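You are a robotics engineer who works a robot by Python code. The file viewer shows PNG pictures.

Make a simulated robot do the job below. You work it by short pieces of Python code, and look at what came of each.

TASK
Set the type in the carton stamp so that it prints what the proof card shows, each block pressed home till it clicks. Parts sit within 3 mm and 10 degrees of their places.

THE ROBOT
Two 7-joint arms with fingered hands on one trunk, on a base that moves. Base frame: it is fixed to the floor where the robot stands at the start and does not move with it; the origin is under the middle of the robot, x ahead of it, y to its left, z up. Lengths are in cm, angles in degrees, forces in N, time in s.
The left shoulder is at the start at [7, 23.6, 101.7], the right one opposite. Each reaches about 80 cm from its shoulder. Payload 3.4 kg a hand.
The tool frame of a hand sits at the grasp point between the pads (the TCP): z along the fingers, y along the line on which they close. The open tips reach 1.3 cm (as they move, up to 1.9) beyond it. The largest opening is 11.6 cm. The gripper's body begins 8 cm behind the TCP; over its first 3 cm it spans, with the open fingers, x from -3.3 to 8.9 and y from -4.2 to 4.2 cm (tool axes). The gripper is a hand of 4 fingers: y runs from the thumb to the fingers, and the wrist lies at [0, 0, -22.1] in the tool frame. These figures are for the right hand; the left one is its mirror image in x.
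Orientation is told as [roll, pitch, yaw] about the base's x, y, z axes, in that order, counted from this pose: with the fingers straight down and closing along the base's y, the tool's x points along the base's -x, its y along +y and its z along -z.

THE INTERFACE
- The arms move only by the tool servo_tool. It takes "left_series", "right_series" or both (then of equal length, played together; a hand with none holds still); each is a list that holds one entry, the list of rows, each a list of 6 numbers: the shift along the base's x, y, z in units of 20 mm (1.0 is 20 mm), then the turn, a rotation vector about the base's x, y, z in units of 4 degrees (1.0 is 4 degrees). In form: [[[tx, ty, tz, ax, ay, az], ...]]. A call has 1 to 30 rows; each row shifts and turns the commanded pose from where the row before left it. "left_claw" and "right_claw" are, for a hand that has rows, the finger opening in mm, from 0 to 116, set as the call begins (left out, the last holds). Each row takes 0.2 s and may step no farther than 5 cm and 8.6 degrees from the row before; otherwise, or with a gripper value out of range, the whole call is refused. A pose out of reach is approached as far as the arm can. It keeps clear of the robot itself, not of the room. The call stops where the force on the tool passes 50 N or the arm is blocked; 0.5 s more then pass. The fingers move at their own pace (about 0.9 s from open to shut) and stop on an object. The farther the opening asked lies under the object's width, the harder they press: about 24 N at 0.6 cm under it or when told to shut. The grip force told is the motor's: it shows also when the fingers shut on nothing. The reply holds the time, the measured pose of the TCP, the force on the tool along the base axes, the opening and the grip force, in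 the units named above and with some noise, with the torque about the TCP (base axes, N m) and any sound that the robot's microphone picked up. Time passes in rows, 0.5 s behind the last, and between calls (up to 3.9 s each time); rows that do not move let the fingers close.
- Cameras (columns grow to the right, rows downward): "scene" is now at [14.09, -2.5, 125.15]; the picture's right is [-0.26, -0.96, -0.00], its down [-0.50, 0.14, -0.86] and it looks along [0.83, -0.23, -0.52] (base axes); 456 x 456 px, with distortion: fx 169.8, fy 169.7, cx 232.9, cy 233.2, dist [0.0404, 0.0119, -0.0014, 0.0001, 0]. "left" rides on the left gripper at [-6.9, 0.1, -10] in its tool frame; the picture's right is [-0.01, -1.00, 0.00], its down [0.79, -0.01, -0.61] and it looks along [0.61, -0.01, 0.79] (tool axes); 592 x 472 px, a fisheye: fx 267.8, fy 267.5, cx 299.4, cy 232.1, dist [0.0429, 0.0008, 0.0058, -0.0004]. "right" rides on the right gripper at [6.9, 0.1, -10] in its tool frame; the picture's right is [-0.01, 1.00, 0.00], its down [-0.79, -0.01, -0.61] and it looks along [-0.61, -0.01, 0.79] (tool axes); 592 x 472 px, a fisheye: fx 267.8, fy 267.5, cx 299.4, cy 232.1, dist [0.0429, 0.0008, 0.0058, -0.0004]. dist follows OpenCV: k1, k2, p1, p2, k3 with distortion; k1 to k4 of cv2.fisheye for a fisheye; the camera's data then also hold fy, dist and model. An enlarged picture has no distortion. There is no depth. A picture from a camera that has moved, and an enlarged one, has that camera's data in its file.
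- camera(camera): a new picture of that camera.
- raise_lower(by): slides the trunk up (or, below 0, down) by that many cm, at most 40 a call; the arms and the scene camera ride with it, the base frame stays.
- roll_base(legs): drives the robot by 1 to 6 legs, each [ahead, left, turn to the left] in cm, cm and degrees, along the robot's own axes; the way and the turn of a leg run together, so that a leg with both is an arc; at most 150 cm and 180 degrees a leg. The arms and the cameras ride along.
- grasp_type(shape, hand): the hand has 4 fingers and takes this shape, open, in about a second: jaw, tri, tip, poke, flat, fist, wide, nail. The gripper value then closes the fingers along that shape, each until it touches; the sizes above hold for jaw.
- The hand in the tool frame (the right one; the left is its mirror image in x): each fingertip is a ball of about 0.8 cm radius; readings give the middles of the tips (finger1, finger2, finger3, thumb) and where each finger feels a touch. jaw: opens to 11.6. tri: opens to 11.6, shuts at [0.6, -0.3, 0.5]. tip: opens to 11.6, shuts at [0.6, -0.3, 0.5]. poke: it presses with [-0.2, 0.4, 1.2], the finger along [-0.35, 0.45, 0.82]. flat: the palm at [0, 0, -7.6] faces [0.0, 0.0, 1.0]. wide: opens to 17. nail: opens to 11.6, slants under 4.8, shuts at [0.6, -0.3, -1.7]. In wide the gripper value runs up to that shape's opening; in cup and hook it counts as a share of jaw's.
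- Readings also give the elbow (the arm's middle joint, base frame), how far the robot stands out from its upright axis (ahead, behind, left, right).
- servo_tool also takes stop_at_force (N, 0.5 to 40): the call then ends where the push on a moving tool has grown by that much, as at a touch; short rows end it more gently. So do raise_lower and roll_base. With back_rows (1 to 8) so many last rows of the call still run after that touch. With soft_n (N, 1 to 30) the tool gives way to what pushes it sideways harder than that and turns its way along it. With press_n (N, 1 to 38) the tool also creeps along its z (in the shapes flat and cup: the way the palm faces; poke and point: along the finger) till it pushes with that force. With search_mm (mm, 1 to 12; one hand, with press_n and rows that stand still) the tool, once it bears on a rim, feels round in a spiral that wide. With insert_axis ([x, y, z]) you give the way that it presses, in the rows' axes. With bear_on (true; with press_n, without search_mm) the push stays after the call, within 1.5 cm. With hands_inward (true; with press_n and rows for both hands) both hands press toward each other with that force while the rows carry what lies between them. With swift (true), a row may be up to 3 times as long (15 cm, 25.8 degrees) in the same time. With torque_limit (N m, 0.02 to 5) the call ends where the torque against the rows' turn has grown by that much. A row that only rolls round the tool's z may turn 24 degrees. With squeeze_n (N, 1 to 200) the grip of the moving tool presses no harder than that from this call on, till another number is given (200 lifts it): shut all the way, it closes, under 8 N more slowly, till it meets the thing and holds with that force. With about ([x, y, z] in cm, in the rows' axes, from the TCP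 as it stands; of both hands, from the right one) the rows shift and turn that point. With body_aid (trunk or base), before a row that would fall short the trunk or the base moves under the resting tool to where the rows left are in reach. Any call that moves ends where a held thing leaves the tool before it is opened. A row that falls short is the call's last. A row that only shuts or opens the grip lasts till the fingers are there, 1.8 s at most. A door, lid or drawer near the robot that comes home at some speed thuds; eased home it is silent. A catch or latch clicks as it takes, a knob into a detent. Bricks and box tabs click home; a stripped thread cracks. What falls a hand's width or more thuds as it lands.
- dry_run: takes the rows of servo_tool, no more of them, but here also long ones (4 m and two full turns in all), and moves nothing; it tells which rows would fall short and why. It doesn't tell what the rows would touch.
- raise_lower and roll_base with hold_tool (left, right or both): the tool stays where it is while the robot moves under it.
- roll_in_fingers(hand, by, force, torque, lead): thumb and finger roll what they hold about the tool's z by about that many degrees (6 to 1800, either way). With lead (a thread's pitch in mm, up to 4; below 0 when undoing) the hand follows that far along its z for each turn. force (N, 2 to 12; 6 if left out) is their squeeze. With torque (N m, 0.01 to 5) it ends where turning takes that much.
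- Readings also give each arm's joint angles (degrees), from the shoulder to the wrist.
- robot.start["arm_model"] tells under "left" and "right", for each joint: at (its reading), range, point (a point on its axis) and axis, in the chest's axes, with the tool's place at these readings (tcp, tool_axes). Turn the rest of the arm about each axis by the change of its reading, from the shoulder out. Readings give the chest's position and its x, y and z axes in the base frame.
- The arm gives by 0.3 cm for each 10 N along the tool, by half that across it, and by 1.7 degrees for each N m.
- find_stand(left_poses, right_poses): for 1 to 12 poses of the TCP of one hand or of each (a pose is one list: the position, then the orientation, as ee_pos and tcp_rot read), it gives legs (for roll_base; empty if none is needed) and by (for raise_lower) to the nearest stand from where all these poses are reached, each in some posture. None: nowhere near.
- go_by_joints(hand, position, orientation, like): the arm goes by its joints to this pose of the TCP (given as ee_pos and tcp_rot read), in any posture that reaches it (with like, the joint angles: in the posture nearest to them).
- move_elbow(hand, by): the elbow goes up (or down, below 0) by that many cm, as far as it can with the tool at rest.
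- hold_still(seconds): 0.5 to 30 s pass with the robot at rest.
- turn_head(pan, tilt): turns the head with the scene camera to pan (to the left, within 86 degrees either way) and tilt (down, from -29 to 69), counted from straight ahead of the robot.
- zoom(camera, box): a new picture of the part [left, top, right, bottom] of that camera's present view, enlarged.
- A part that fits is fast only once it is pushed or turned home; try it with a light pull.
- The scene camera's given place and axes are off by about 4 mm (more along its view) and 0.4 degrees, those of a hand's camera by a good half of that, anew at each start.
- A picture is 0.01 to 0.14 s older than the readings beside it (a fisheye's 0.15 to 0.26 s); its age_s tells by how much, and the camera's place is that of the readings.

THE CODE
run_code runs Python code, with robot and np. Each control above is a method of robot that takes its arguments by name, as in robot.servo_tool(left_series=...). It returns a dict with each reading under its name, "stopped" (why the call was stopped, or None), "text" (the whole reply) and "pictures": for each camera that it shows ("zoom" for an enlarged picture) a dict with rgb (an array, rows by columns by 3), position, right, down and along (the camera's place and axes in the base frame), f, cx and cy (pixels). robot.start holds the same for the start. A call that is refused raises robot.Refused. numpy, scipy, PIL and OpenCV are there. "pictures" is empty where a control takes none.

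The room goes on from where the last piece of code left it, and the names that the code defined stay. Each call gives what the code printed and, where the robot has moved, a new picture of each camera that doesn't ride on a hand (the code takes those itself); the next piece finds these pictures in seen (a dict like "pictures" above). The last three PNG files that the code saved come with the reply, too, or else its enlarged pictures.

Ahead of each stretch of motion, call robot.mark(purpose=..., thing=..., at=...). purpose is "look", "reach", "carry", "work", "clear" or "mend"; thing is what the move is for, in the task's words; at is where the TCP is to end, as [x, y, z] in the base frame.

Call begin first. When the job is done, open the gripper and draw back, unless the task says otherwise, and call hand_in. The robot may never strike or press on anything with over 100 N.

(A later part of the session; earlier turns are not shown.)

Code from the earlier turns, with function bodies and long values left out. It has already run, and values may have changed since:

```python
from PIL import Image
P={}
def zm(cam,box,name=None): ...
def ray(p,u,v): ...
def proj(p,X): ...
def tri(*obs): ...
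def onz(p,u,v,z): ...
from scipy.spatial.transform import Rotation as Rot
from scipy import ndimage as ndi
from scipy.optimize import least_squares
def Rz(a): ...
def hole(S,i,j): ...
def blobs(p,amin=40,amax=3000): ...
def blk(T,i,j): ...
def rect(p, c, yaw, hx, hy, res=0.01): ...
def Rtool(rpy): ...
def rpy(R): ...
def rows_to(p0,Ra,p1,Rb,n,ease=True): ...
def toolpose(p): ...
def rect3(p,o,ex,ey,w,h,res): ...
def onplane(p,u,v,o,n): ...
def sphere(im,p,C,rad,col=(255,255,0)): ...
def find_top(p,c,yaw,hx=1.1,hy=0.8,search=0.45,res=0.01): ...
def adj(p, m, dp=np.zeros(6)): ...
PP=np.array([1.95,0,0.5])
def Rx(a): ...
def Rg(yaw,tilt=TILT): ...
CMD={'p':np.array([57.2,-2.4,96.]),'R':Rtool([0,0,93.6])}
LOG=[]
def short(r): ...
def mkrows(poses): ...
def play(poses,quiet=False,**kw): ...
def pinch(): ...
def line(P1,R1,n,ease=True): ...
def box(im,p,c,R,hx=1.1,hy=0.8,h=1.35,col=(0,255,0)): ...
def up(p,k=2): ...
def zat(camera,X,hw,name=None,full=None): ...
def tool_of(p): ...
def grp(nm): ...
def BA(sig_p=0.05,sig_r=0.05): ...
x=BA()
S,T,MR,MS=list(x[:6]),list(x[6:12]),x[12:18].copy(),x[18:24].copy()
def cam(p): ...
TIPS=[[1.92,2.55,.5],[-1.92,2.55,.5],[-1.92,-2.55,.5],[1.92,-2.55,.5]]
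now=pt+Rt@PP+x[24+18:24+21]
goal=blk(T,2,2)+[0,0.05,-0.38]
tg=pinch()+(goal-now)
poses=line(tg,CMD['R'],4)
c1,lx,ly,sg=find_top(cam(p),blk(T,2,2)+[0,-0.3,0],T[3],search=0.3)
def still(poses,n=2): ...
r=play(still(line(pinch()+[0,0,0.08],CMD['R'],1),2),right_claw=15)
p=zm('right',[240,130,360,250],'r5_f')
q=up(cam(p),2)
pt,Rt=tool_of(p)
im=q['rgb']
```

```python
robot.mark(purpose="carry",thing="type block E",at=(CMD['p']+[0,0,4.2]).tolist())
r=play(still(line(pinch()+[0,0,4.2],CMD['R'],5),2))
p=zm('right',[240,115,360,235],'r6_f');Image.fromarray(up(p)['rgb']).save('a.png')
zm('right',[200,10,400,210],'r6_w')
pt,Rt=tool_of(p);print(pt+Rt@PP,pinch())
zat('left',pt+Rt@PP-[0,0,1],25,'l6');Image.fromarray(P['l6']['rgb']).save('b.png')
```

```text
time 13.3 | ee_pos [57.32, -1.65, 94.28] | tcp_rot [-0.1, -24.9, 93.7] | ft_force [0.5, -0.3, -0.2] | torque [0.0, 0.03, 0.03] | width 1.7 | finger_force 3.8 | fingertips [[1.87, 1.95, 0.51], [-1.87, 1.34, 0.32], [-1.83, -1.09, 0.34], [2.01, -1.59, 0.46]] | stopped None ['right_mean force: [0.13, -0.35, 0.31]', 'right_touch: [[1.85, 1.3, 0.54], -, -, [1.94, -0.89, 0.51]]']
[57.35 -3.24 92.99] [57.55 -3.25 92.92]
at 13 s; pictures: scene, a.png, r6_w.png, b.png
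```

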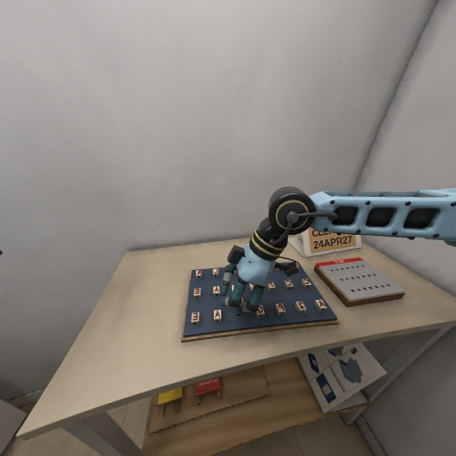

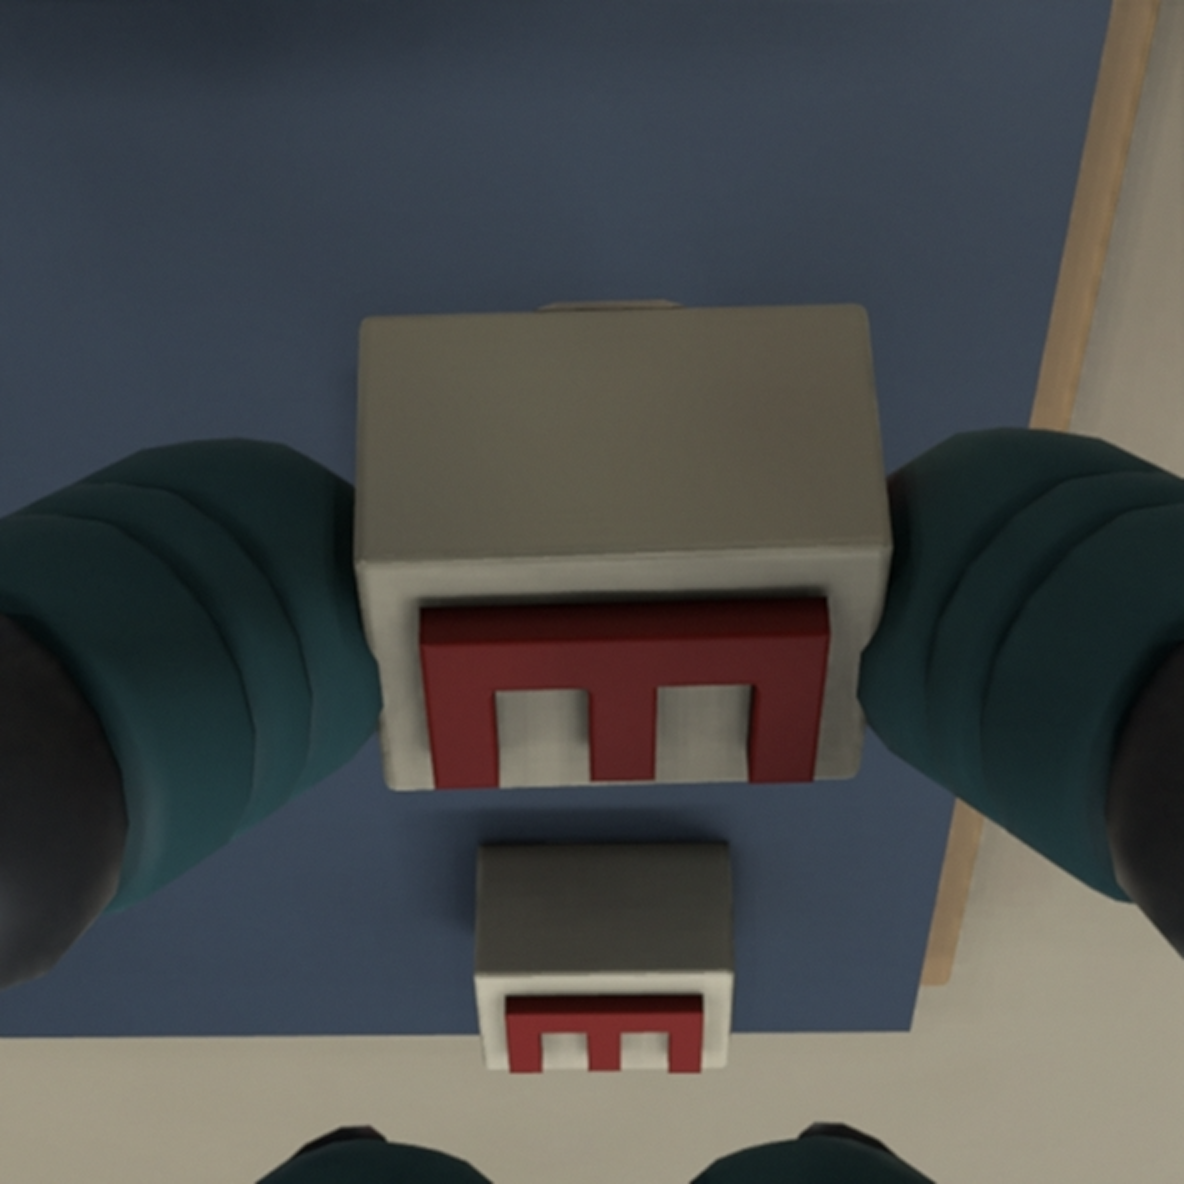

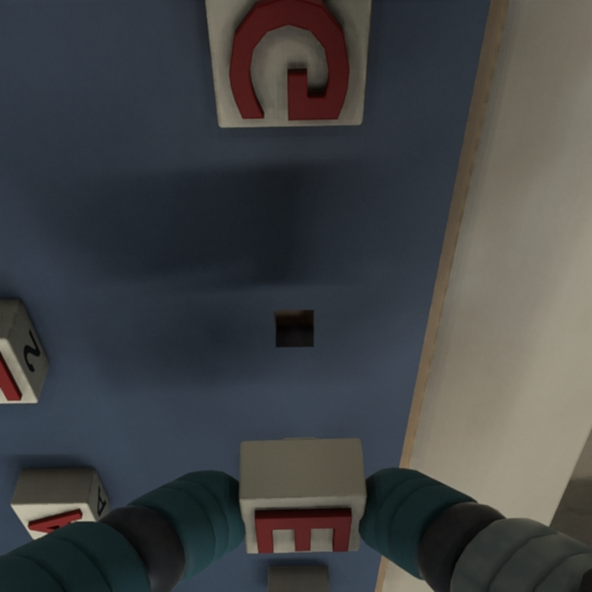

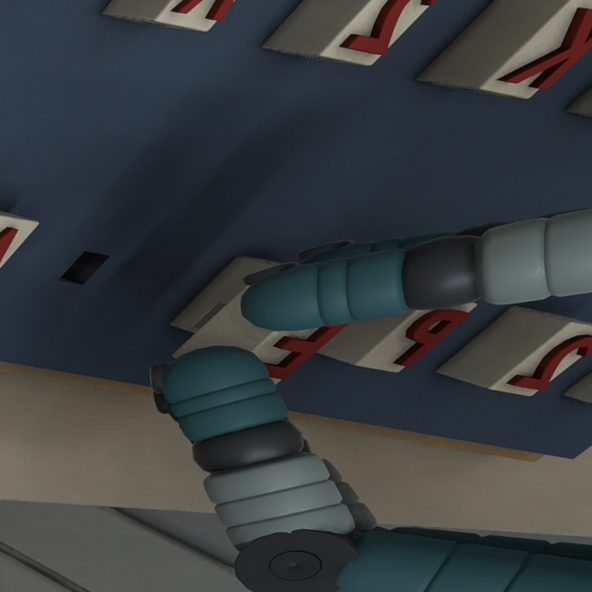

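```python
def edge_points(pa,segs,w,minG=2.0,sig=1.0):
    """segs: list of (A,B,n,sign,t0,t1); returns per-sample measured pixel (strongest step along the normal)"""
    g=ndi.gaussian_filter(pa['rgb'].astype(float),(sig,sig,0));g=0.6*g[...,0]+0.4*g[...,1];out=[]
    for k,(A,B,n,sign,inside) in enumerate(segs):
        t=np.linspace(0,1,n);W=A+np.outer(t,B-A);uv=proj(pa,W);dd=uv[-1]-uv[0];dd/=np.linalg.norm(dd);nn=np.array([-dd[1],dd[0]])
        if (proj(pa,inside)[0]-uv[n//2])@nn<0: nn=-nn      # normal points to the bright side
        s=np.arange(-w,w+.01,0.5)
        for m in range(n):
            q=uv[m][None,None]+s[:,None,None]*nn+np.arange(-2,3)[None,:,None]*dd
            if q.min()<1 or q[...,0].max()>g.shape[1]-2 or q[...,1].max()>g.shape[0]-2: continue
            pr=ndi.map_coordinates(g,[q[...,1],q[...,0]],order=1).mean(1);gr=np.gradient(pr,0.5)
            gr=np.abs(gr) if sign==0 else gr
            i=int(gr.argmax())
            if gr[i]<minG or i<2 or i>len(s)-3: continue
            lo,hi=max(0,i-5),min(len(s),i+6);ww=np.clip(gr[lo:hi]-0.5*gr[i],0,None);o=(ww*s[lo:hi]).sum()/ww.sum()
            out.append((k,t[m],uv[m]+o*nn,nn))
    return out
HB=1.35
def block_segs(c,R,H=None,held=True):
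    H=H or HB;V=lambda *v:c+R@np.array(v,float);ins=V(0,-.8,-H/2)
    sg=[(V(-.95,-.8,-H),V(.95,-.8,-H),14,1,ins),(V(-.95,-.8,0),V(.95,-.8,0),14,1,V(0,0,0)),
        (V(1.1,-.8,-H+.1),V(1.1,-.8,-.1),10,1,ins),(V(-1.1,-.8,-H+.1),V(-1.1,-.8,-.1),10,1,ins),
        (V(-1.02,.8,0),V(1.02,.8,0),24,1,V(0,0,0))]
    for sx in(1.1,-1.1):
        sg+=[(V(sx,-.72,0),V(sx,-.45,0),3,1,V(0,0,0)),(V(sx,.5,0),V(sx,.72,0),3,1,V(0,0,0))]
    return sg
def fit_block(pa,c,R,free='all',ws=(26,14,7,4),H=None,verbose=False):
    q=np.zeros(7)
    def pose(q): return c+q[:3],R@Rot.from_rotvec(q[3:6],degrees=True).as_matrix(),(H or HB)+q[6]
    pri=np.array([3,3,3,20,20,20,1e-3]) if free=='all' else np.array([3,3,3,1e-2,1e-2,3,1.])
    for w in ws:
        E=edge_points(pa,block_segs(*pose(q)),w,minG=1.2)
        ks=np.array([e[0] for e in E]);ts=np.array([e[1] for e in E]);U=np.array([e[2] for e in E]);N=np.array([e[3] for e in E])
        def f(q):
            sg=block_segs(*pose(q));A=np.array([s[0] for s in sg])[ks];B=np.array([s[1] for s in sg])[ks]
            return np.r_[((proj(pa,A+(B-A)*ts[:,None])-U)*N).sum(1),q/pri]
        s=least_squares(f,q,loss='cauchy',f_scale=max(0.7,w/8));q=s.x
    res=s.fun[:-7];good=np.abs(res)<1.2
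    info=dict(n=len(res),good=int(good.sum()),per=[int(good[ks==k].sum()) for k in range(9)],rms=round(float(np.std(res[good])),2))
    return (*pose(q),info)
def eul(R,yaw): return Rot.from_matrix(Rz(yaw).T@R).as_rotvec(degrees=True)
for nm,ij in(('r3_near',(2,2)),('r4_f',(2,2))):
    pa=cam(P[nm]);c0=blk(T,*ij)+([0,0,-0.3] if nm=='r4_f' else 0)
    c_,R_,H_,inf=fit_block(pa,c0,Rz(T[3]),free='H',ws=(12,7,4));print(nm,c_-blk(T,*ij),H_,inf)
pa=cam(P['r6_f']);pt,Rt=tool_of(P['r6_f'])
c_,R_,H_,inf=fit_block(pa,pt+Rt@PP+Rz(T[3])@[-0.18,0.1,0.3],Rz(T[3]));print(Rz(T[3]).T@(c_-pt-Rt@PP),eul(R_,T[3]),inf)
q=up(pa);im=q['rgb'];box(im,q,c_,R_);box(im,q,c_-R_[:,2]*HB,R_,.32,.32,.5,(0,255,255));Image.fromarray(im).save('a.png')
pw=cam(P['r6_w']);print([onz(pw,u,v,T[2]-HB)-blk(T,2,2) for u,v in[(275,310),(314,310),(314,347),(276,347)]])
```

```text
r3_near [ 0.04  0.11 -0.11] 1.3444204466773548 {'n': 84, 'good': 83, 'per': [14, 14, 10, 9, 24, 3, 3, 3, 3], 'rms': 0.23}
r4_f [ 0.04 -0.02 -0.3 ] 1.366811717305919 {'n': 83, 'good': 83, 'per': [14, 14, 10, 9, 24, 3, 3, 3, 3], 'rms': 0.29}
[-0.15  0.03  0.43] [-1.11 -1.48  0.01] {'n': 81, 'good': 77, 'per': [13, 14, 10, 10, 19, 3, 2, 3, 3], 'rms': 0.47}
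[array([ 0.45, -0.57, -1.35]), array([-0.42, -0.61, -1.35]), array([-0.5 ,  0.29, -1.35]), array([ 0.4 ,  0.33, -1.35])]
at 13 s; pictures: a.png
```

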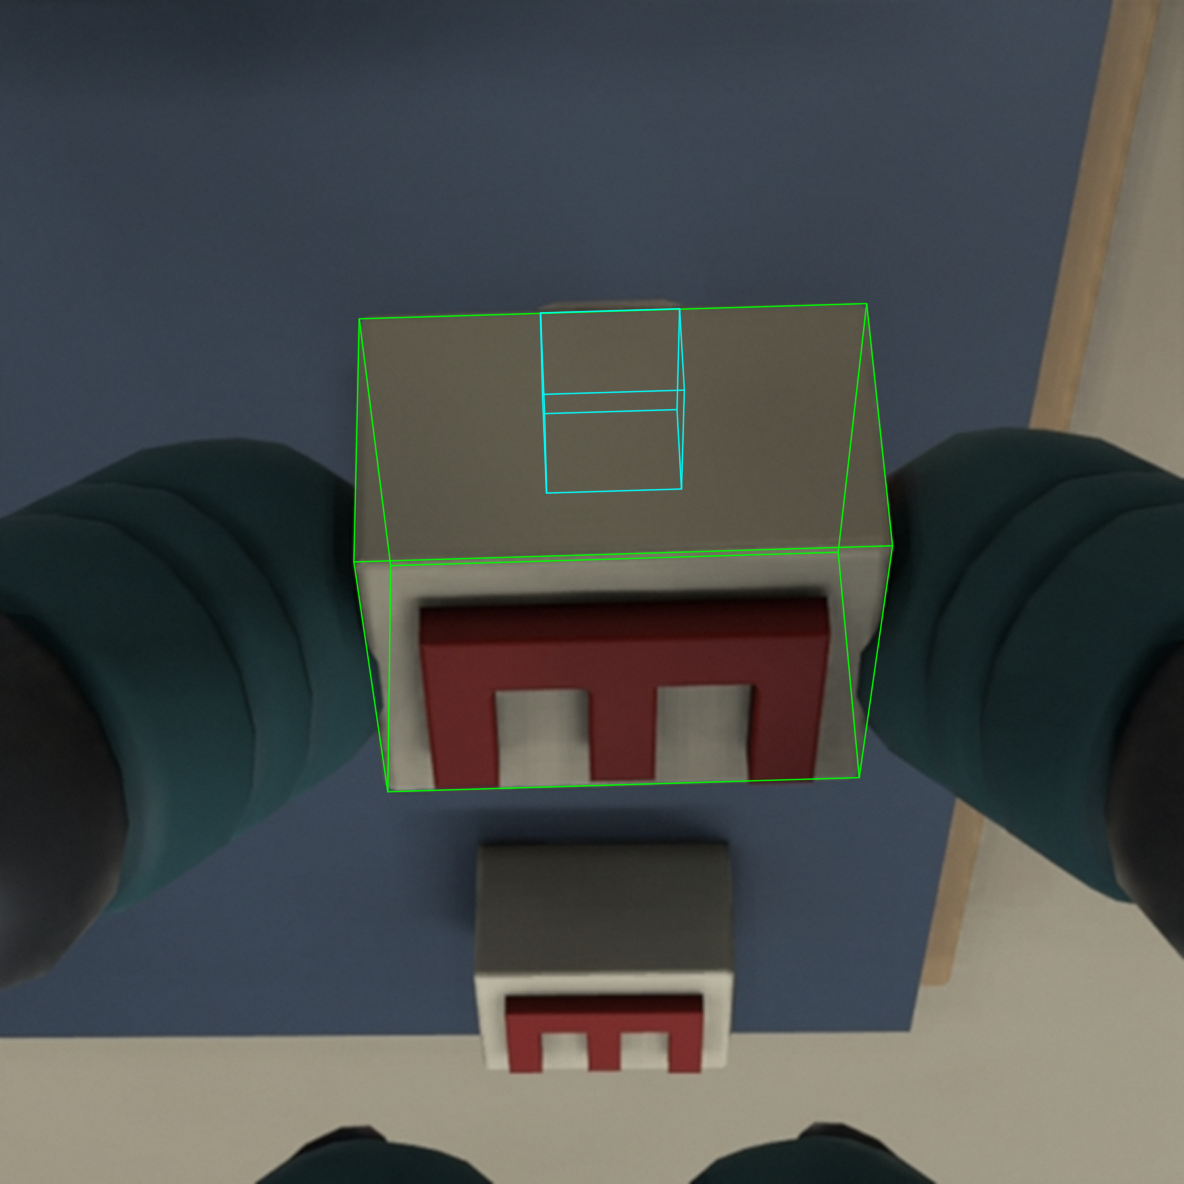

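```python
from scipy.interpolate import PchipInterpolator
def path(way,R1,vmax=3.2,acc=1.1,rot_span=(0.1,0.9),smooth=0.9):
    """pinch-point waypoints -> rounded corners, trapezoid speed (cm per row)"""
    W=np.array([pinch()]+[np.array(w,float) for w in way]);d=np.r_[0,np.cumsum(np.linalg.norm(np.diff(W,axis=0),axis=1))]
    ds=0.05;s=np.linspace(0,d[-1],max(int(d[-1]/ds),4));Q=np.c_[[np.interp(s,d,W[:,k]) for k in range(3)]].T
    if len(W)>2 and smooth>0:
        m=int(3*smooth/ds)+1;m=min(m,len(Q)-1);E=np.vstack([2*Q[0]-Q[m:0:-1],Q,2*Q[-1]-Q[-2:-m-2:-1]])
        Q=ndi.gaussian_filter1d(E,smooth/ds,axis=0,truncate=3)[m:-m];Q[0],Q[-1]=W[0],W[-1]
    s=np.r_[0,np.cumsum(np.linalg.norm(np.diff(Q,axis=0),axis=1))];L=s[-1]
    v=np.minimum(vmax,np.sqrt(2*acc*np.maximum(np.minimum(s,L-s),0.02)));t=np.r_[0,np.cumsum(np.diff(s)/((v[1:]+v[:-1])/2))]
    n=int(np.ceil(t[-1]));si=np.interp(np.linspace(0,t[-1],n+1)[1:],t,s)
    rv=Rot.from_matrix(R1@CMD['R'].T).as_rotvec();out=[]
    for a_ in si:
        k=np.clip((a_/L-rot_span[0])/(rot_span[1]-rot_span[0]),0,1);k=k*k*(3-2*k);Rk=Rot.from_rotvec(rv*k).as_matrix()@CMD['R']
        out.append((np.array([np.interp(a_,s,Q[:,c]) for c in range(3)])-Rk@PP,Rk))
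    return out
LP=0.6
# pose of block in the tool
bt=Rt.T@(c_-pt);bR=Rt.T@R_
off=pinch()-(pt+Rt@PP);print('cmd-true',off)
Rgoal=Rz(S[3])@bR.T;print(rpy(Rgoal))
Rgoal=CMD['R']@Rt.T@Rgoal
top=hole(S,0,0)+[0,0,HB+LP+0.7]
hov=top-Rgoal@bt+Rgoal@PP+off;print(hov)
poses=still(path([[hov[0]-1,hov[1]+2.5,93],hov],Rgoal),2);print(len(poses))
print(robot.dry_run(right_series=[mkrows(poses)])['text'])
robot.mark(purpose="carry",thing="type block E",at=poses[-1][0].tolist())
r=play(poses);print(r['right_joint angles'],r['right_elbow'])
P['r7']=robot.camera(camera='right')['pictures']['right'];Image.fromarray(P['r7']['rgb']).resize((1184,944),Image.LANCZOS).save('a.png')
zm('right',[240,100,360,220],'r7_f');zm('right',[230,0,440,210],'r7_w');
```

```text
cmd-true [ 0.19 -0.01 -0.07]
[  1.54 -25.84  97.8 ]
[ 70.21 -32.09  91.11]
15
every row is in reach
right fingertips at the last pose, as now bent (base frame): [[68.2, -32.2, 91.1], [68.3, -28.8, 93.0], [70.9, -28.4, 92.9], [71.6, -31.7, 91.0]]
time 17.4 | ee_pos [69.88, -30.5, 92.23] | tcp_rot [1.7, -26.0, 97.6] | ft_force [-0.4, 0.0, 0.3] | torque [0.02, -0.04, 0.0] | width 1.51 | finger_force 3.1 | fingertips [[1.87, 1.95, 0.51], [-1.89, 1.16, 0.34], [-1.83, -1.09, 0.34], [2.01, -1.59, 0.46]] | stopped None ['right_mean force: [-0.06, -0.09, -0.43]', 'right_touch: [[1.88, 1.33, 0.52], -, -, [1.94, -0.84, 0.48]]']
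[-43.6, 101.8, 54.9, 86.6, -56.0, 96.8, 14.6] [42.35, -46.65, 106.29]
at 17 s; pictures: scene, a.png, r7_f.png, r7_w.png
```

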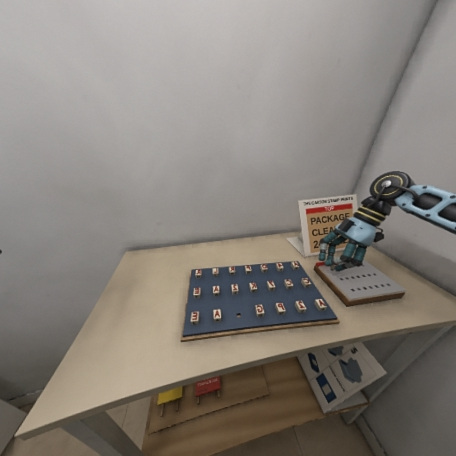

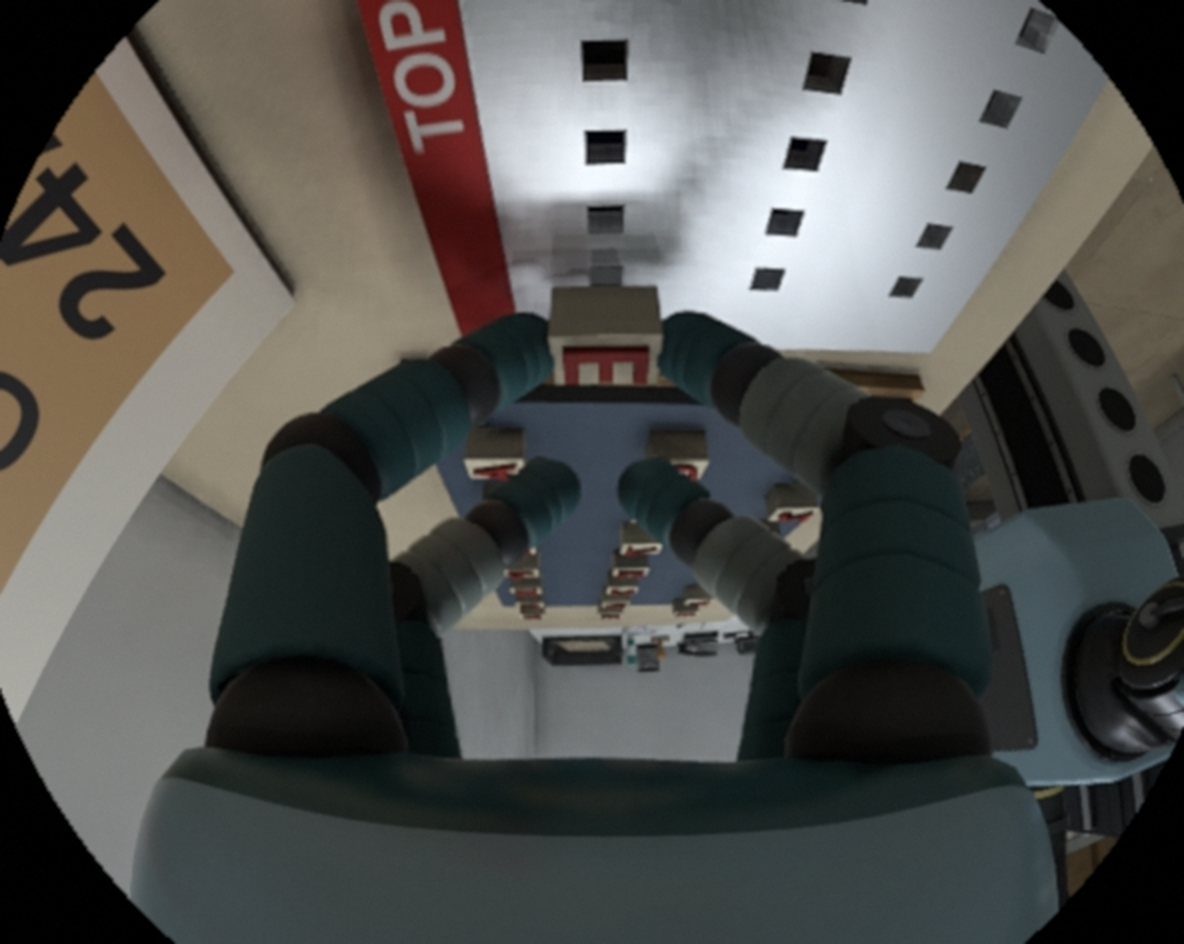

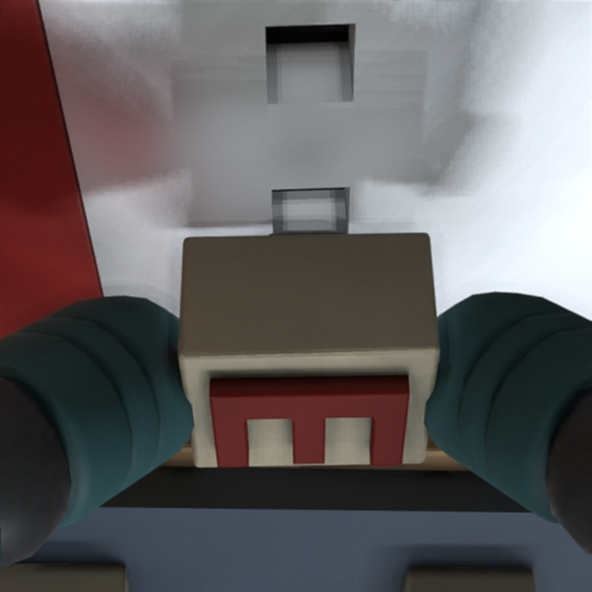

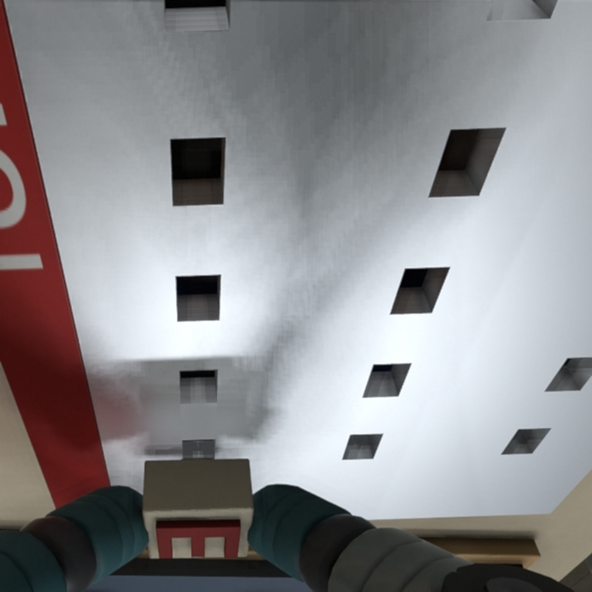

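```python
placed={}
HA=0.37
def occl(o,W,boxes,caps):
    D=W-o;occ=np.zeros(len(W),bool)
    for c,R,hx,hy,z0,z1 in boxes:
        oo=R.T@(o-c);dd=D@R;lo=np.array([-hx,-hy,z0]);hi=np.array([hx,hy,z1])
        with np.errstate(divide='ignore',invalid='ignore'):
            t0=(lo-oo)/dd;t1=(hi-oo)/dd
        tn=np.minimum(t0,t1).max(1);tf=np.maximum(t0,t1).min(1);occ|=(tn<tf)&(tn<0.985)&(tf>0)
    L=np.linalg.norm(D,axis=1);Dn=D/L[:,None]
    for C,rad in caps:
        t=Dn@(C-o);dist=np.linalg.norm((C-o)-Dn*t[:,None],axis=1);occ|=(dist<rad)&(t<L)
    return occ
def finger_caps(pt,Rt,tips):
    out=[]
    for t in tips:
        t=np.array(t);sg=np.sign(t[1])
        for k,rad in((0,1.0),(0.8,1.05),(1.6,1.1),(2.4,1.15),(3.2,1.25),(4.0,1.4),(4.8,1.5)): out.append((pt+Rt@(t+k*np.array([0,sg*0.58,-0.81])),rad))
    return out
def stamp_segs(Sx,ha):
    R=Rz(Sx[3]);sg=[]
    for i in range(3):
        for j in range(7):
            c=hole(Sx,i,j)
            if (i,j) in placed:
                V=lambda *v:c+R@np.array(v,float)+[0,0,HB]
                sg+=[(V(-.9,-.8,0),V(.9,-.8,0),6,1,V(0,0,0))]
                for sx in(1.1,-1.1): sg+=[(V(sx,-.6,0),V(sx,.6,0),5,1,V(0,0,0))]
            else:
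                for e in([1,0,0],[-1,0,0],[0,1,0],[0,-1,0]):
                    e=R@np.array(e,float);tt=np.cross(e,[0,0,1]);sg.append((c+e*ha-tt*ha*.65,c+e*ha+tt*ha*.65,4,1,c+e*2*ha))
    return sg
def fit_stamp(pas,S0,boxes,caps,ws=(14,8,4),freeha=False,use_placed=True):
    q=np.zeros(7);pri=np.array([2,2,2,3,.3,.3,1 if freeha else 1e-4])
    c0=np.array(S0[:3])
    def segs(q):
        Rr=Rot.from_rotvec([q[4],q[5],0],degrees=True).as_matrix();F=lambda X:Rr@(X-c0)+c0+q[:3]
        return [(F(a),F(b),n,s,F(i)) for a,b,n,s,i in stamp_segs([*c0,S0[3]+q[3],S0[4],S0[5]],HA+q[6])]
    def AB(q):
        sg=stamp_segs([*c0,S0[3],S0[4],S0[5]],HA+q[6]) if freeha else SG0
        Rr=Rot.from_rotvec([q[4],q[5],0],degrees=True).as_matrix()@Rz(q[3])
        return (np.array([s[0] for s in sg])-c0)@Rr.T+c0+q[:3],(np.array([s[1] for s in sg])-c0)@Rr.T+c0+q[:3]
    SG0=stamp_segs(S0,HA)
    for w in ws:
        sg=segs(q);ALL=[]
        Sx=[*(c0+q[:3]),S0[3]+q[3],S0[4],S0[5]]
        bx=boxes+[(hole(Sx,*ij),Rz(Sx[3]),1.1,.8,0,HB-0.02) for ij in placed]+[(hole(Sx,*ij),Rz(Sx[3]),.9,.65,HB,HB+.22) for ij in placed]
        for pa in pas:
            W=np.array([[s[0],(s[0]+s[1])/2,s[1]] for s in sg]).reshape(-1,3)
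            front=((W-pa['position'])@pa['along']>1)
            oc=(occl(pa['position'],W,bx,caps)|~front).reshape(-1,3).any(1);idx=[k for k in range(len(sg)) if not oc[k] and (use_placed or sg[k][2]==4)]
            E=edge_points(pa,[sg[k] for k in idx],w*pa['f']/800 if w>4 else w,minG=1.5)
            if E:ALL.append((pa,np.array([idx[e[0]] for e in E]),np.array([e[1] for e in E]),np.array([e[2] for e in E]),np.array([e[3] for e in E])))
        def f(q):
            A,B=AB(q);return np.concatenate([((proj(pa,A[ks]+(B-A)[ks]*ts[:,None])-U)*N).sum(1) for pa,ks,ts,U,N in ALL]+[q/pri])
        s=least_squares(f,q,loss='cauchy',f_scale=max(0.7,w/8));q=s.x
    res=s.fun[:-7];good=np.abs(res)<1.2;sd=np.sqrt(np.diag(np.linalg.inv(s.jac.T@s.jac)))
    Rr=Rot.from_rotvec([q[4],q[5],0],degrees=True).as_matrix()@Rz(q[3])
    H=lambda i,j:Rr@(hole(S0,i,j)-c0)+c0+q[:3]
    return H,Rr@Rz(S0[3]),dict(q=np.round(q,3).tolist(),n=len(res),good=int(good.sum()),rms=round(float(np.std(res[good])),2),sd=np.round(sd[:3],3).tolist())
pt,Rt=tool_of(P['r7_f']);pa=cam(P['r7_f'])
c_,R_,H_,inf=fit_block(pa,pt+Rt@bt,Rt@bR);print('block',Rt.T@(c_-pt),bt,eul(R_,S[3]),inf)
bx=[(c_,R_,1.2,.9,-HB-LP,.3)];caps=finger_caps(pt,Rt,r['right_fingertips'])
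Hf,Rs,inf=fit_stamp([cam(P['r7_w']),pa],S,bx,caps,freeha=True);print(inf)
peg=c_-R_[:,2]*(HB+LP);print('peg-hole',Rs.T@(peg-Hf(0,0)),Rot.from_matrix(Rs.T@R_).as_rotvec(degrees=True))
q=up(pa);im=q['rgb'];box(im,q,c_,R_);box(im,q,c_-R_[:,2]*HB,R_,.32,.32,LP,(0,255,255))
for j in range(2): box(im,q,Hf(0,j),Rs,HA,HA,0,(255,0,255))
Image.fromarray(im).save('a.png')
```

```text
block [1.73 0.14 0.15] [1.75 0.15 0.12] [0.49 0.92 0.22] {'n': 58, 'good': 52, 'per': [4, 12, 3, 2, 21, 3, 1, 3, 3], 'rms': 0.41}
{'q': [-0.113, 0.003, 0.113, -0.037, 0.007, -0.027, 0.005], 'n': 161, 'good': 158, 'rms': 0.22, 'sd': [0.004, 0.004, 0.011]}
peg-hole [0.07 0.01 0.45] [0.49 0.94 0.26]
at 17 s; pictures: a.png
```

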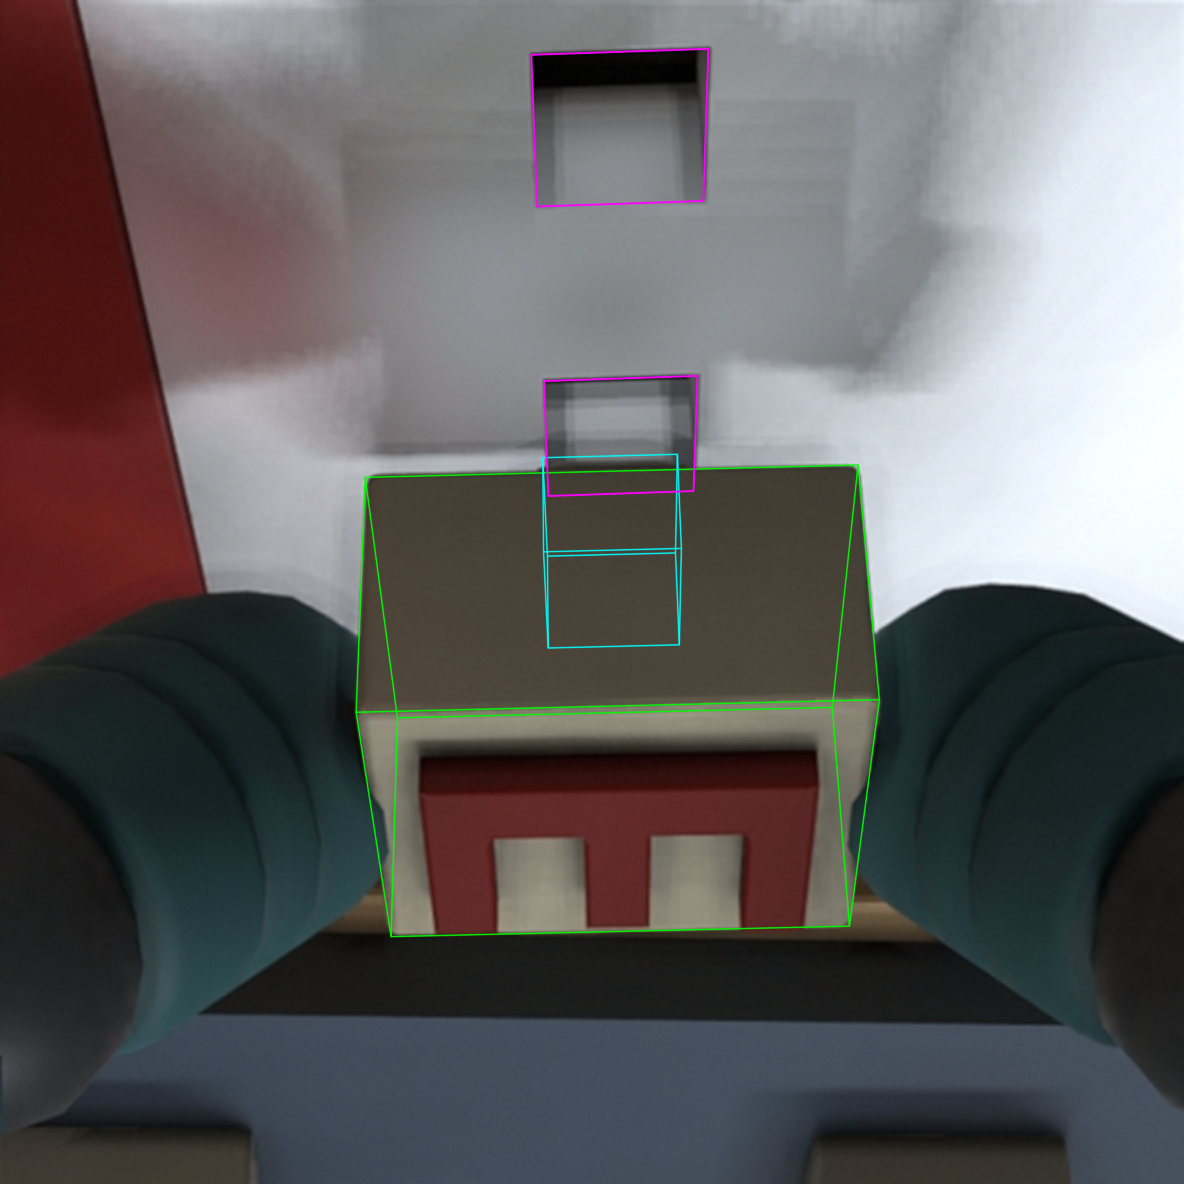

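```python
HA=0.375
def block_segs(c,R,H=None):
    H=H or HB;V=lambda *v:c+R@np.array(v,float);ins=V(0,-.8,-H/2)
    sg=[(V(-.98,-.8,-H),V(.98,-.8,-H),20,0,ins),(V(-.95,-.8,0),V(.95,-.8,0),14,1,V(0,0,0)),
        (V(1.1,-.8,-H+.1),V(1.1,-.8,-.1),10,0,ins),(V(-1.1,-.8,-H+.1),V(-1.1,-.8,-.1),10,0,ins),
        (V(-1.02,.8,0),V(1.02,.8,0),24,1,V(0,0,0))]
    for sx in(1.1,-1.1):
        sg+=[(V(sx,-.72,0),V(sx,-.45,0),3,1,V(0,0,0)),(V(sx,.5,0),V(sx,.72,0),3,1,V(0,0,0))]
    return sg
c_,R_,H_,inf=fit_block(pa,c_,R_,ws=(8,4));peg=c_-R_[:,2]*(HB+LP);e=peg-Hf(0,0);print(Rs.T@e,eul(R_,S[3]),inf)
p0=pinch();dxy=-e*[1,1,0]
poses=[(CMD['p']+dxy+[0,0,-z],CMD['R']) for z in(0.15,0.35,0.55,0.72,0.88,1.0,1.08)]
robot.mark(purpose="carry",thing="type block E",at=poses[-1][0].tolist())
r=play(still(poses,2),stop_at_force=3)
def look(i,j,name='a',wide=True):
    global last
    pf=zm('right',[240,100,360,220]);pw=zm('right',[200,0,440,240]);pt,Rt=tool_of(pf);pa=cam(pf)
    c_,R_,H_,inf=fit_block(pa,pt+Rt@bt,Rt@bR,ws=(20,10,5,4));bx=[(c_,R_,1.2,.9,-HB-LP,.3)];caps=finger_caps(pt,Rt,LOG[-1][1]['right_fingertips'])
    Hf,Rs,inf2=fit_stamp([cam(pw),pa],S,bx,caps)
    e=Rs.T@(c_-R_[:,2]*HB-Hf(i,j));ang=Rot.from_matrix(Rs.T@R_).as_rotvec(degrees=True)
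    print('in hand',Rt.T@(c_-pt),'foot-hole',e,'ang',ang,inf['good'],inf['rms'],inf2)
    q=up(pa,1.5);im=q['rgb'];box(im,q,c_,R_);box(im,q,Hf(i,j),Rs,1.1,.8,0,(255,0,255));Image.fromarray(im).save(name+'.png')
    last=dict(c=c_,R=R_,Hf=Hf,Rs=Rs,pt=pt,Rt=Rt,e=e,ang=ang,pf=pf,pw=pw);return last
look(0,0);
```

```text
[ 0.06 -0.01  0.46] [0.47 1.05 0.05] {'n': 81, 'good': 74, 'per': [14, 10, 10, 9, 21, 3, 1, 3, 3], 'rms': 0.39}
time 19.9 | ee_pos [69.9, -30.57, 91.4] | tcp_rot [1.7, -26.0, 97.6] | ft_force [-0.9, 0.0, -0.4] | torque [-0.01, -0.03, 0.0] | width 1.61 | finger_force 2.8 | fingertips [[1.87, 1.95, 0.51], [-1.86, 1.3, 0.36], [-1.87, -1.22, 0.41], [2.01, -1.59, 0.46]] | stopped None ['right_mean force: [0.15, -0.53, 0.49]', 'right_touch: [[1.85, 1.13, 0.46], -, -, [1.88, -1.01, 0.51]]']
in hand [1.74 0.15 0.12] foot-hole [-0.01  0.24  0.14] ang [-0.68  0.34 -0.15] 81 0.44 {'q': [0.108, -0.079, 0.176, 0.023, -0.021, -0.011, 0.0], 'n': 71, 'good': 66, 'rms': 0.23, 'sd': [0.005, 0.006, 0.013]}
at 20 s; pictures: scene, a.png
```

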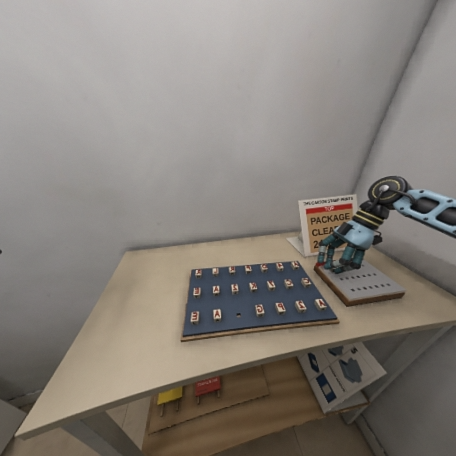

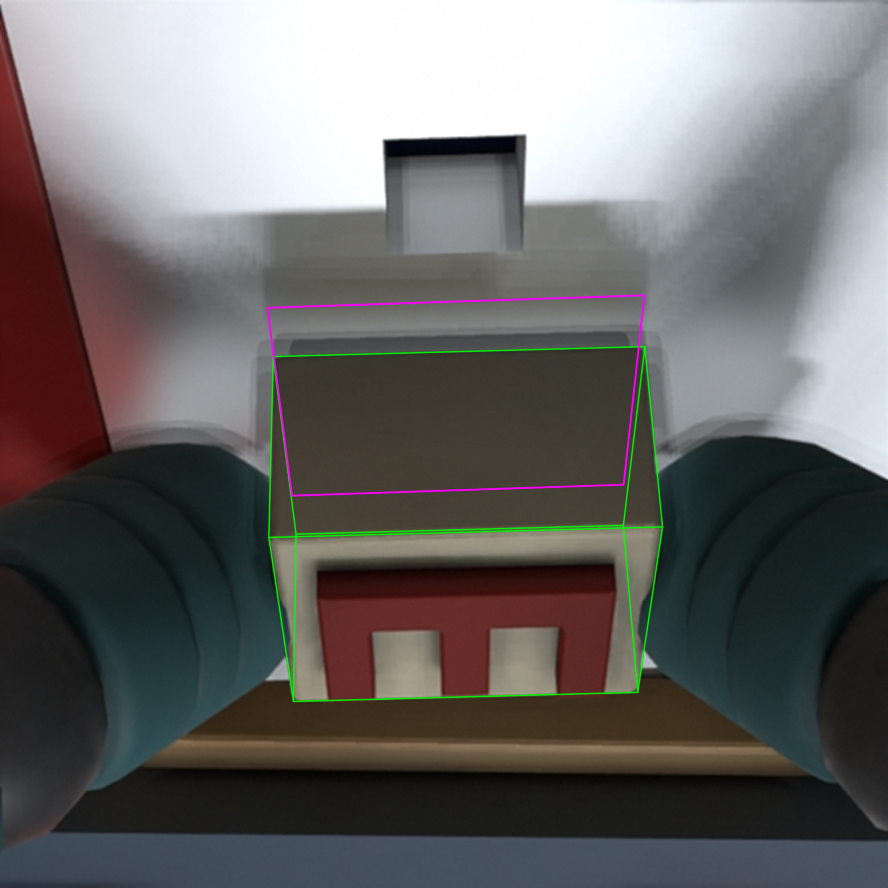

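```python
q=up(cam(last['pw']),1.6);im=q['rgb']
for i in range(3):
    for j in range(5): box(im,q,last['Hf'](i,j),last['Rs'],HA,HA,0,(255,0,255))
Image.fromarray(im).save('a.png')
zat('scene',hole(S,0,0)+[0,0,1],18,'s8');Image.fromarray(up(P['s8'],1.6)['rgb']).save('b.png')
print(last['pf']['position'],P['r7_f']['position'],last['pf']['position']-P['r7_f']['position'], tool_of(last['pf'])[0],CMD['p'])
Image.fromarray(np.hstack([P['r7_f']['rgb'],last['pf']['rgb']])).save('c.png')
```

```text
[ 71.5  -40.9   97.42] [ 71.42 -41.08  98.3 ] [ 0.08  0.18 -0.88] [ 69.89 -30.39  91.5 ] [ 69.95 -30.57  91.34]
at 20 s; pictures: a.png, b.png, c.png
```

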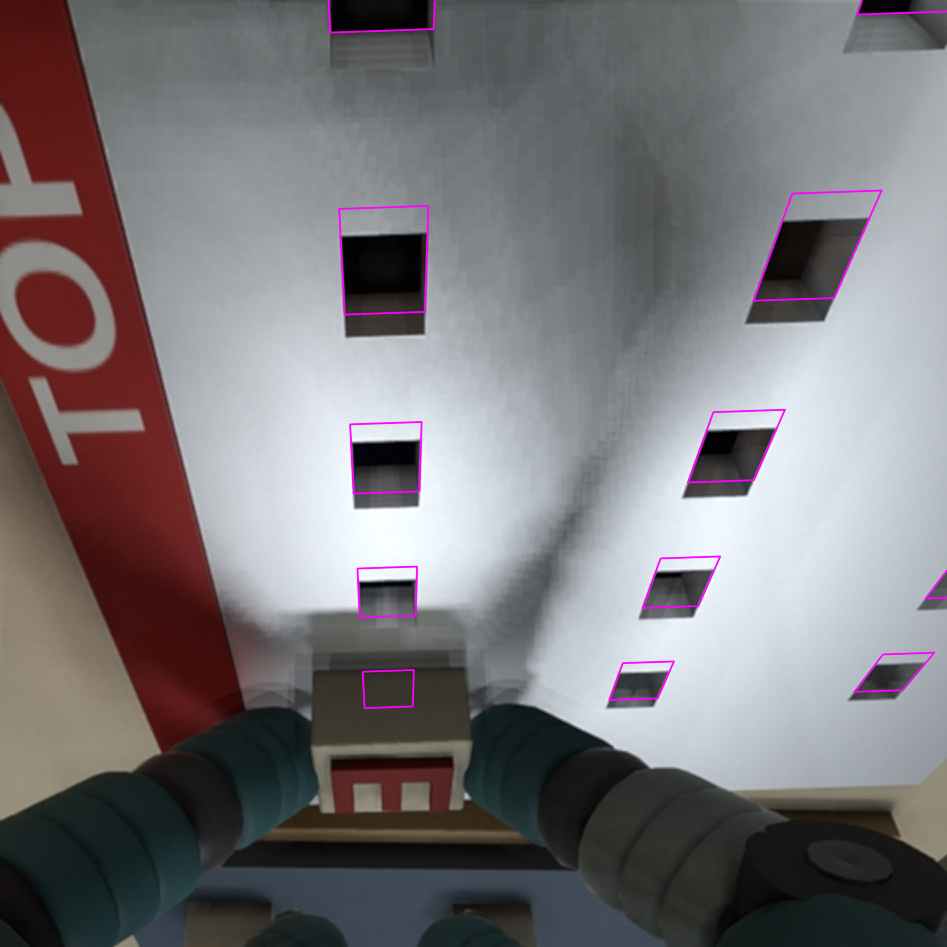

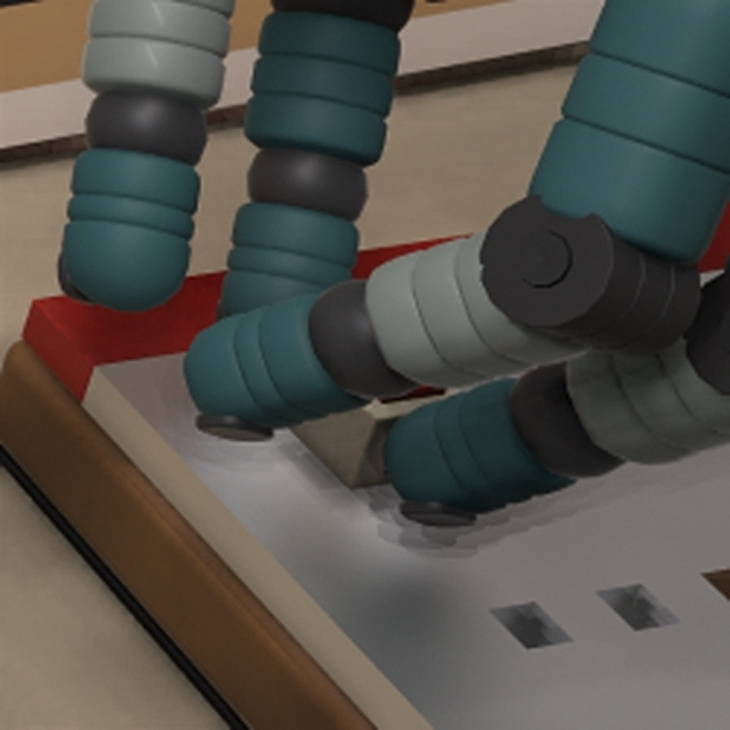

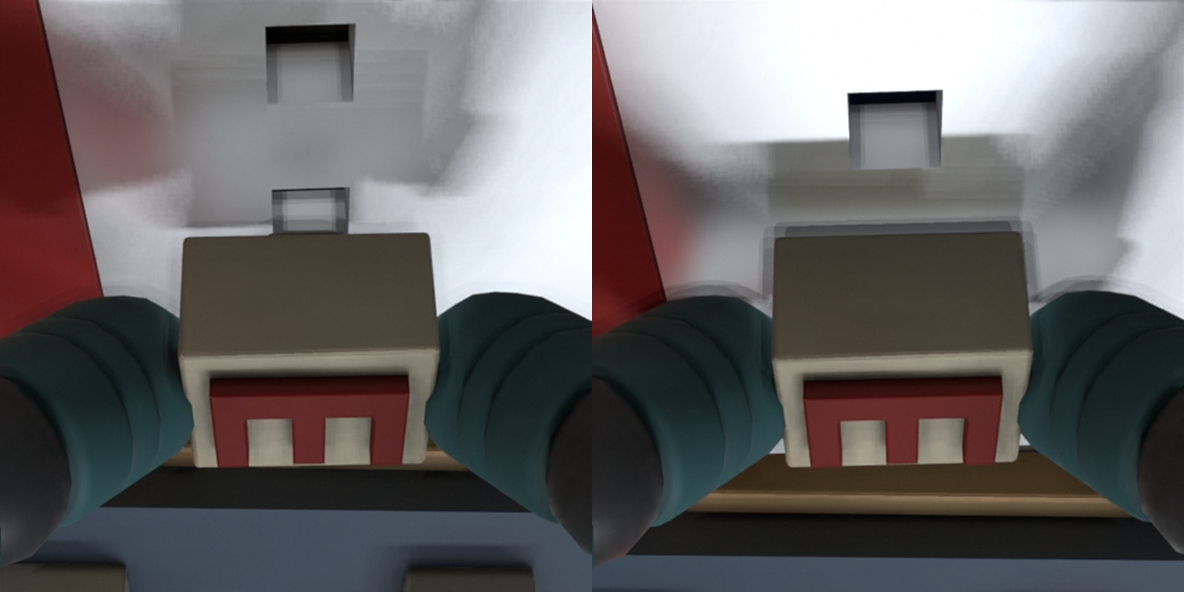

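```python
def coarse(pas,S0,boxes,caps,rng=0.4,rz=0.35):
    sg=stamp_segs(S0,HA);best=None;pre=[]
    bx=boxes+[(hole(S0,*ij),Rz(S0[3]),1.1,.8,0,HB-0.02) for ij in placed]+[(hole(S0,*ij),Rz(S0[3]),.9,.65,HB,HB+.22) for ij in placed]
    A=np.array([s[0] for s in sg]);B=np.array([s[1] for s in sg]);I=np.array([s[4] for s in sg]);M=np.vstack([A*.75+B*.25,A*.25+B*.75]);Nn=np.tile(I-(A+B)/2,(2,1));Nn/=np.linalg.norm(Nn,axis=1)[:,None]
    for pa in pas:
        ok=~occl(pa['position'],M,bx,caps)&((M-pa['position'])@pa['along']>1);uv=proj(pa,M);ok&=(uv.min(1)>20)&(uv.max(1)<570)
        g=ndi.gaussian_filter(pa['rgb'].astype(float)[...,:2].mean(2),1.5);pre.append((pa,np.log(g+15),M[ok],Nn[ok]))
    for dz in np.arange(-rz,rz+.01,0.07):
        gx,gy=np.meshgrid(np.arange(-rng,rng+.01,0.05),np.arange(-rng,rng+.01,0.05));D=np.c_[gx.ravel(),gy.ravel(),np.full(gx.size,dz)];sc=np.zeros(len(D))
        for pa,g,Mm,Nm in pre:
            if not len(Mm):continue
            v=[]
            for sgn in(1,-1):
                uv=proj(pa,(Mm[None]+sgn*0.05*Nm[None]+D[:,None]).reshape(-1,3));v.append(ndi.map_coordinates(g,[uv[:,1],uv[:,0]],order=1,mode='nearest').reshape(len(D),-1))
            sc+=np.clip(v[0]-v[1],-0.3,0.4).sum(1)
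        k=sc.argmax()
        if best is None or sc[k]>best[0]:best=(sc[k],D[k])
    return [*(np.array(S0[:3])+best[1]),*S0[3:]]
def look(i,j,name='a',held=True,verbose=True):
    global last
    pf=zm('right',[240,100,360,220]);pw=zm('right',[200,0,440,240]);pt,Rt=tool_of(pf);pa=cam(pf)
    c_,R_,H_,inf=fit_block(pa,pt+Rt@bt,Rt@bR,ws=(20,10,5,4));bx=[(c_,R_,1.2,.9,-HB-LP,.3)];caps=finger_caps(pt,Rt,LOG[-1][1]['right_fingertips'])
    S1=coarse([cam(pw)],S,bx,caps)
    Hf,Rs,inf2=fit_stamp([cam(pw),pa],S1,bx,caps,ws=(10,6,4))
    e=Rs.T@(c_-R_[:,2]*HB-Hf(i,j));ang=Rot.from_matrix(Rs.T@R_).as_rotvec(degrees=True)
    if verbose:print('in hand',Rt.T@(c_-pt),'foot-hole',e,'ang',ang,inf['good'],inf['rms'],'| stamp',Hf(1,3)-np.array(S[:3]),inf2['n'],inf2['good'],inf2['rms'],inf2['sd'])
    q=up(pa,1.2);im=q['rgb'];box(im,q,c_,R_);box(im,q,Hf(i,j),Rs,1.1,.8,0,(255,0,255))
    q2=up(cam(pw),1.2);im2=q2['rgb']
    for a_ in range(3):
        for b_ in range(7):
            if (Hf(a_,b_)-q2['position'])@q2['along']<1.5:continue
            if (a_,b_) in placed: box(im2,q2,Hf(a_,b_)+[0,0,HB],Rs,1.1,.8,0,(0,255,255))
            else: box(im2,q2,Hf(a_,b_),Rs,HA,HA,0,(255,0,255))
    Image.fromarray(np.hstack([im,im2])).save(name+'.png')
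    last=dict(c=c_,R=R_,Hf=Hf,Rs=Rs,pt=pt,Rt=Rt,e=e,ang=ang,pf=pf,pw=pw,inf=inf,inf2=inf2);return last
import time;t0=time.time();look(0,0);print(time.time()-t0)
```

```text
in hand [1.74 0.15 0.12] foot-hole [-0.01  0.06  0.12] ang [-0.81  0.44 -0.08] 81 0.44 | stamp [0.08 0.1  0.17] 152 145 0.21 [0.004, 0.005, 0.011]
4.3103296756744385
at 20 s; pictures: a.png
```

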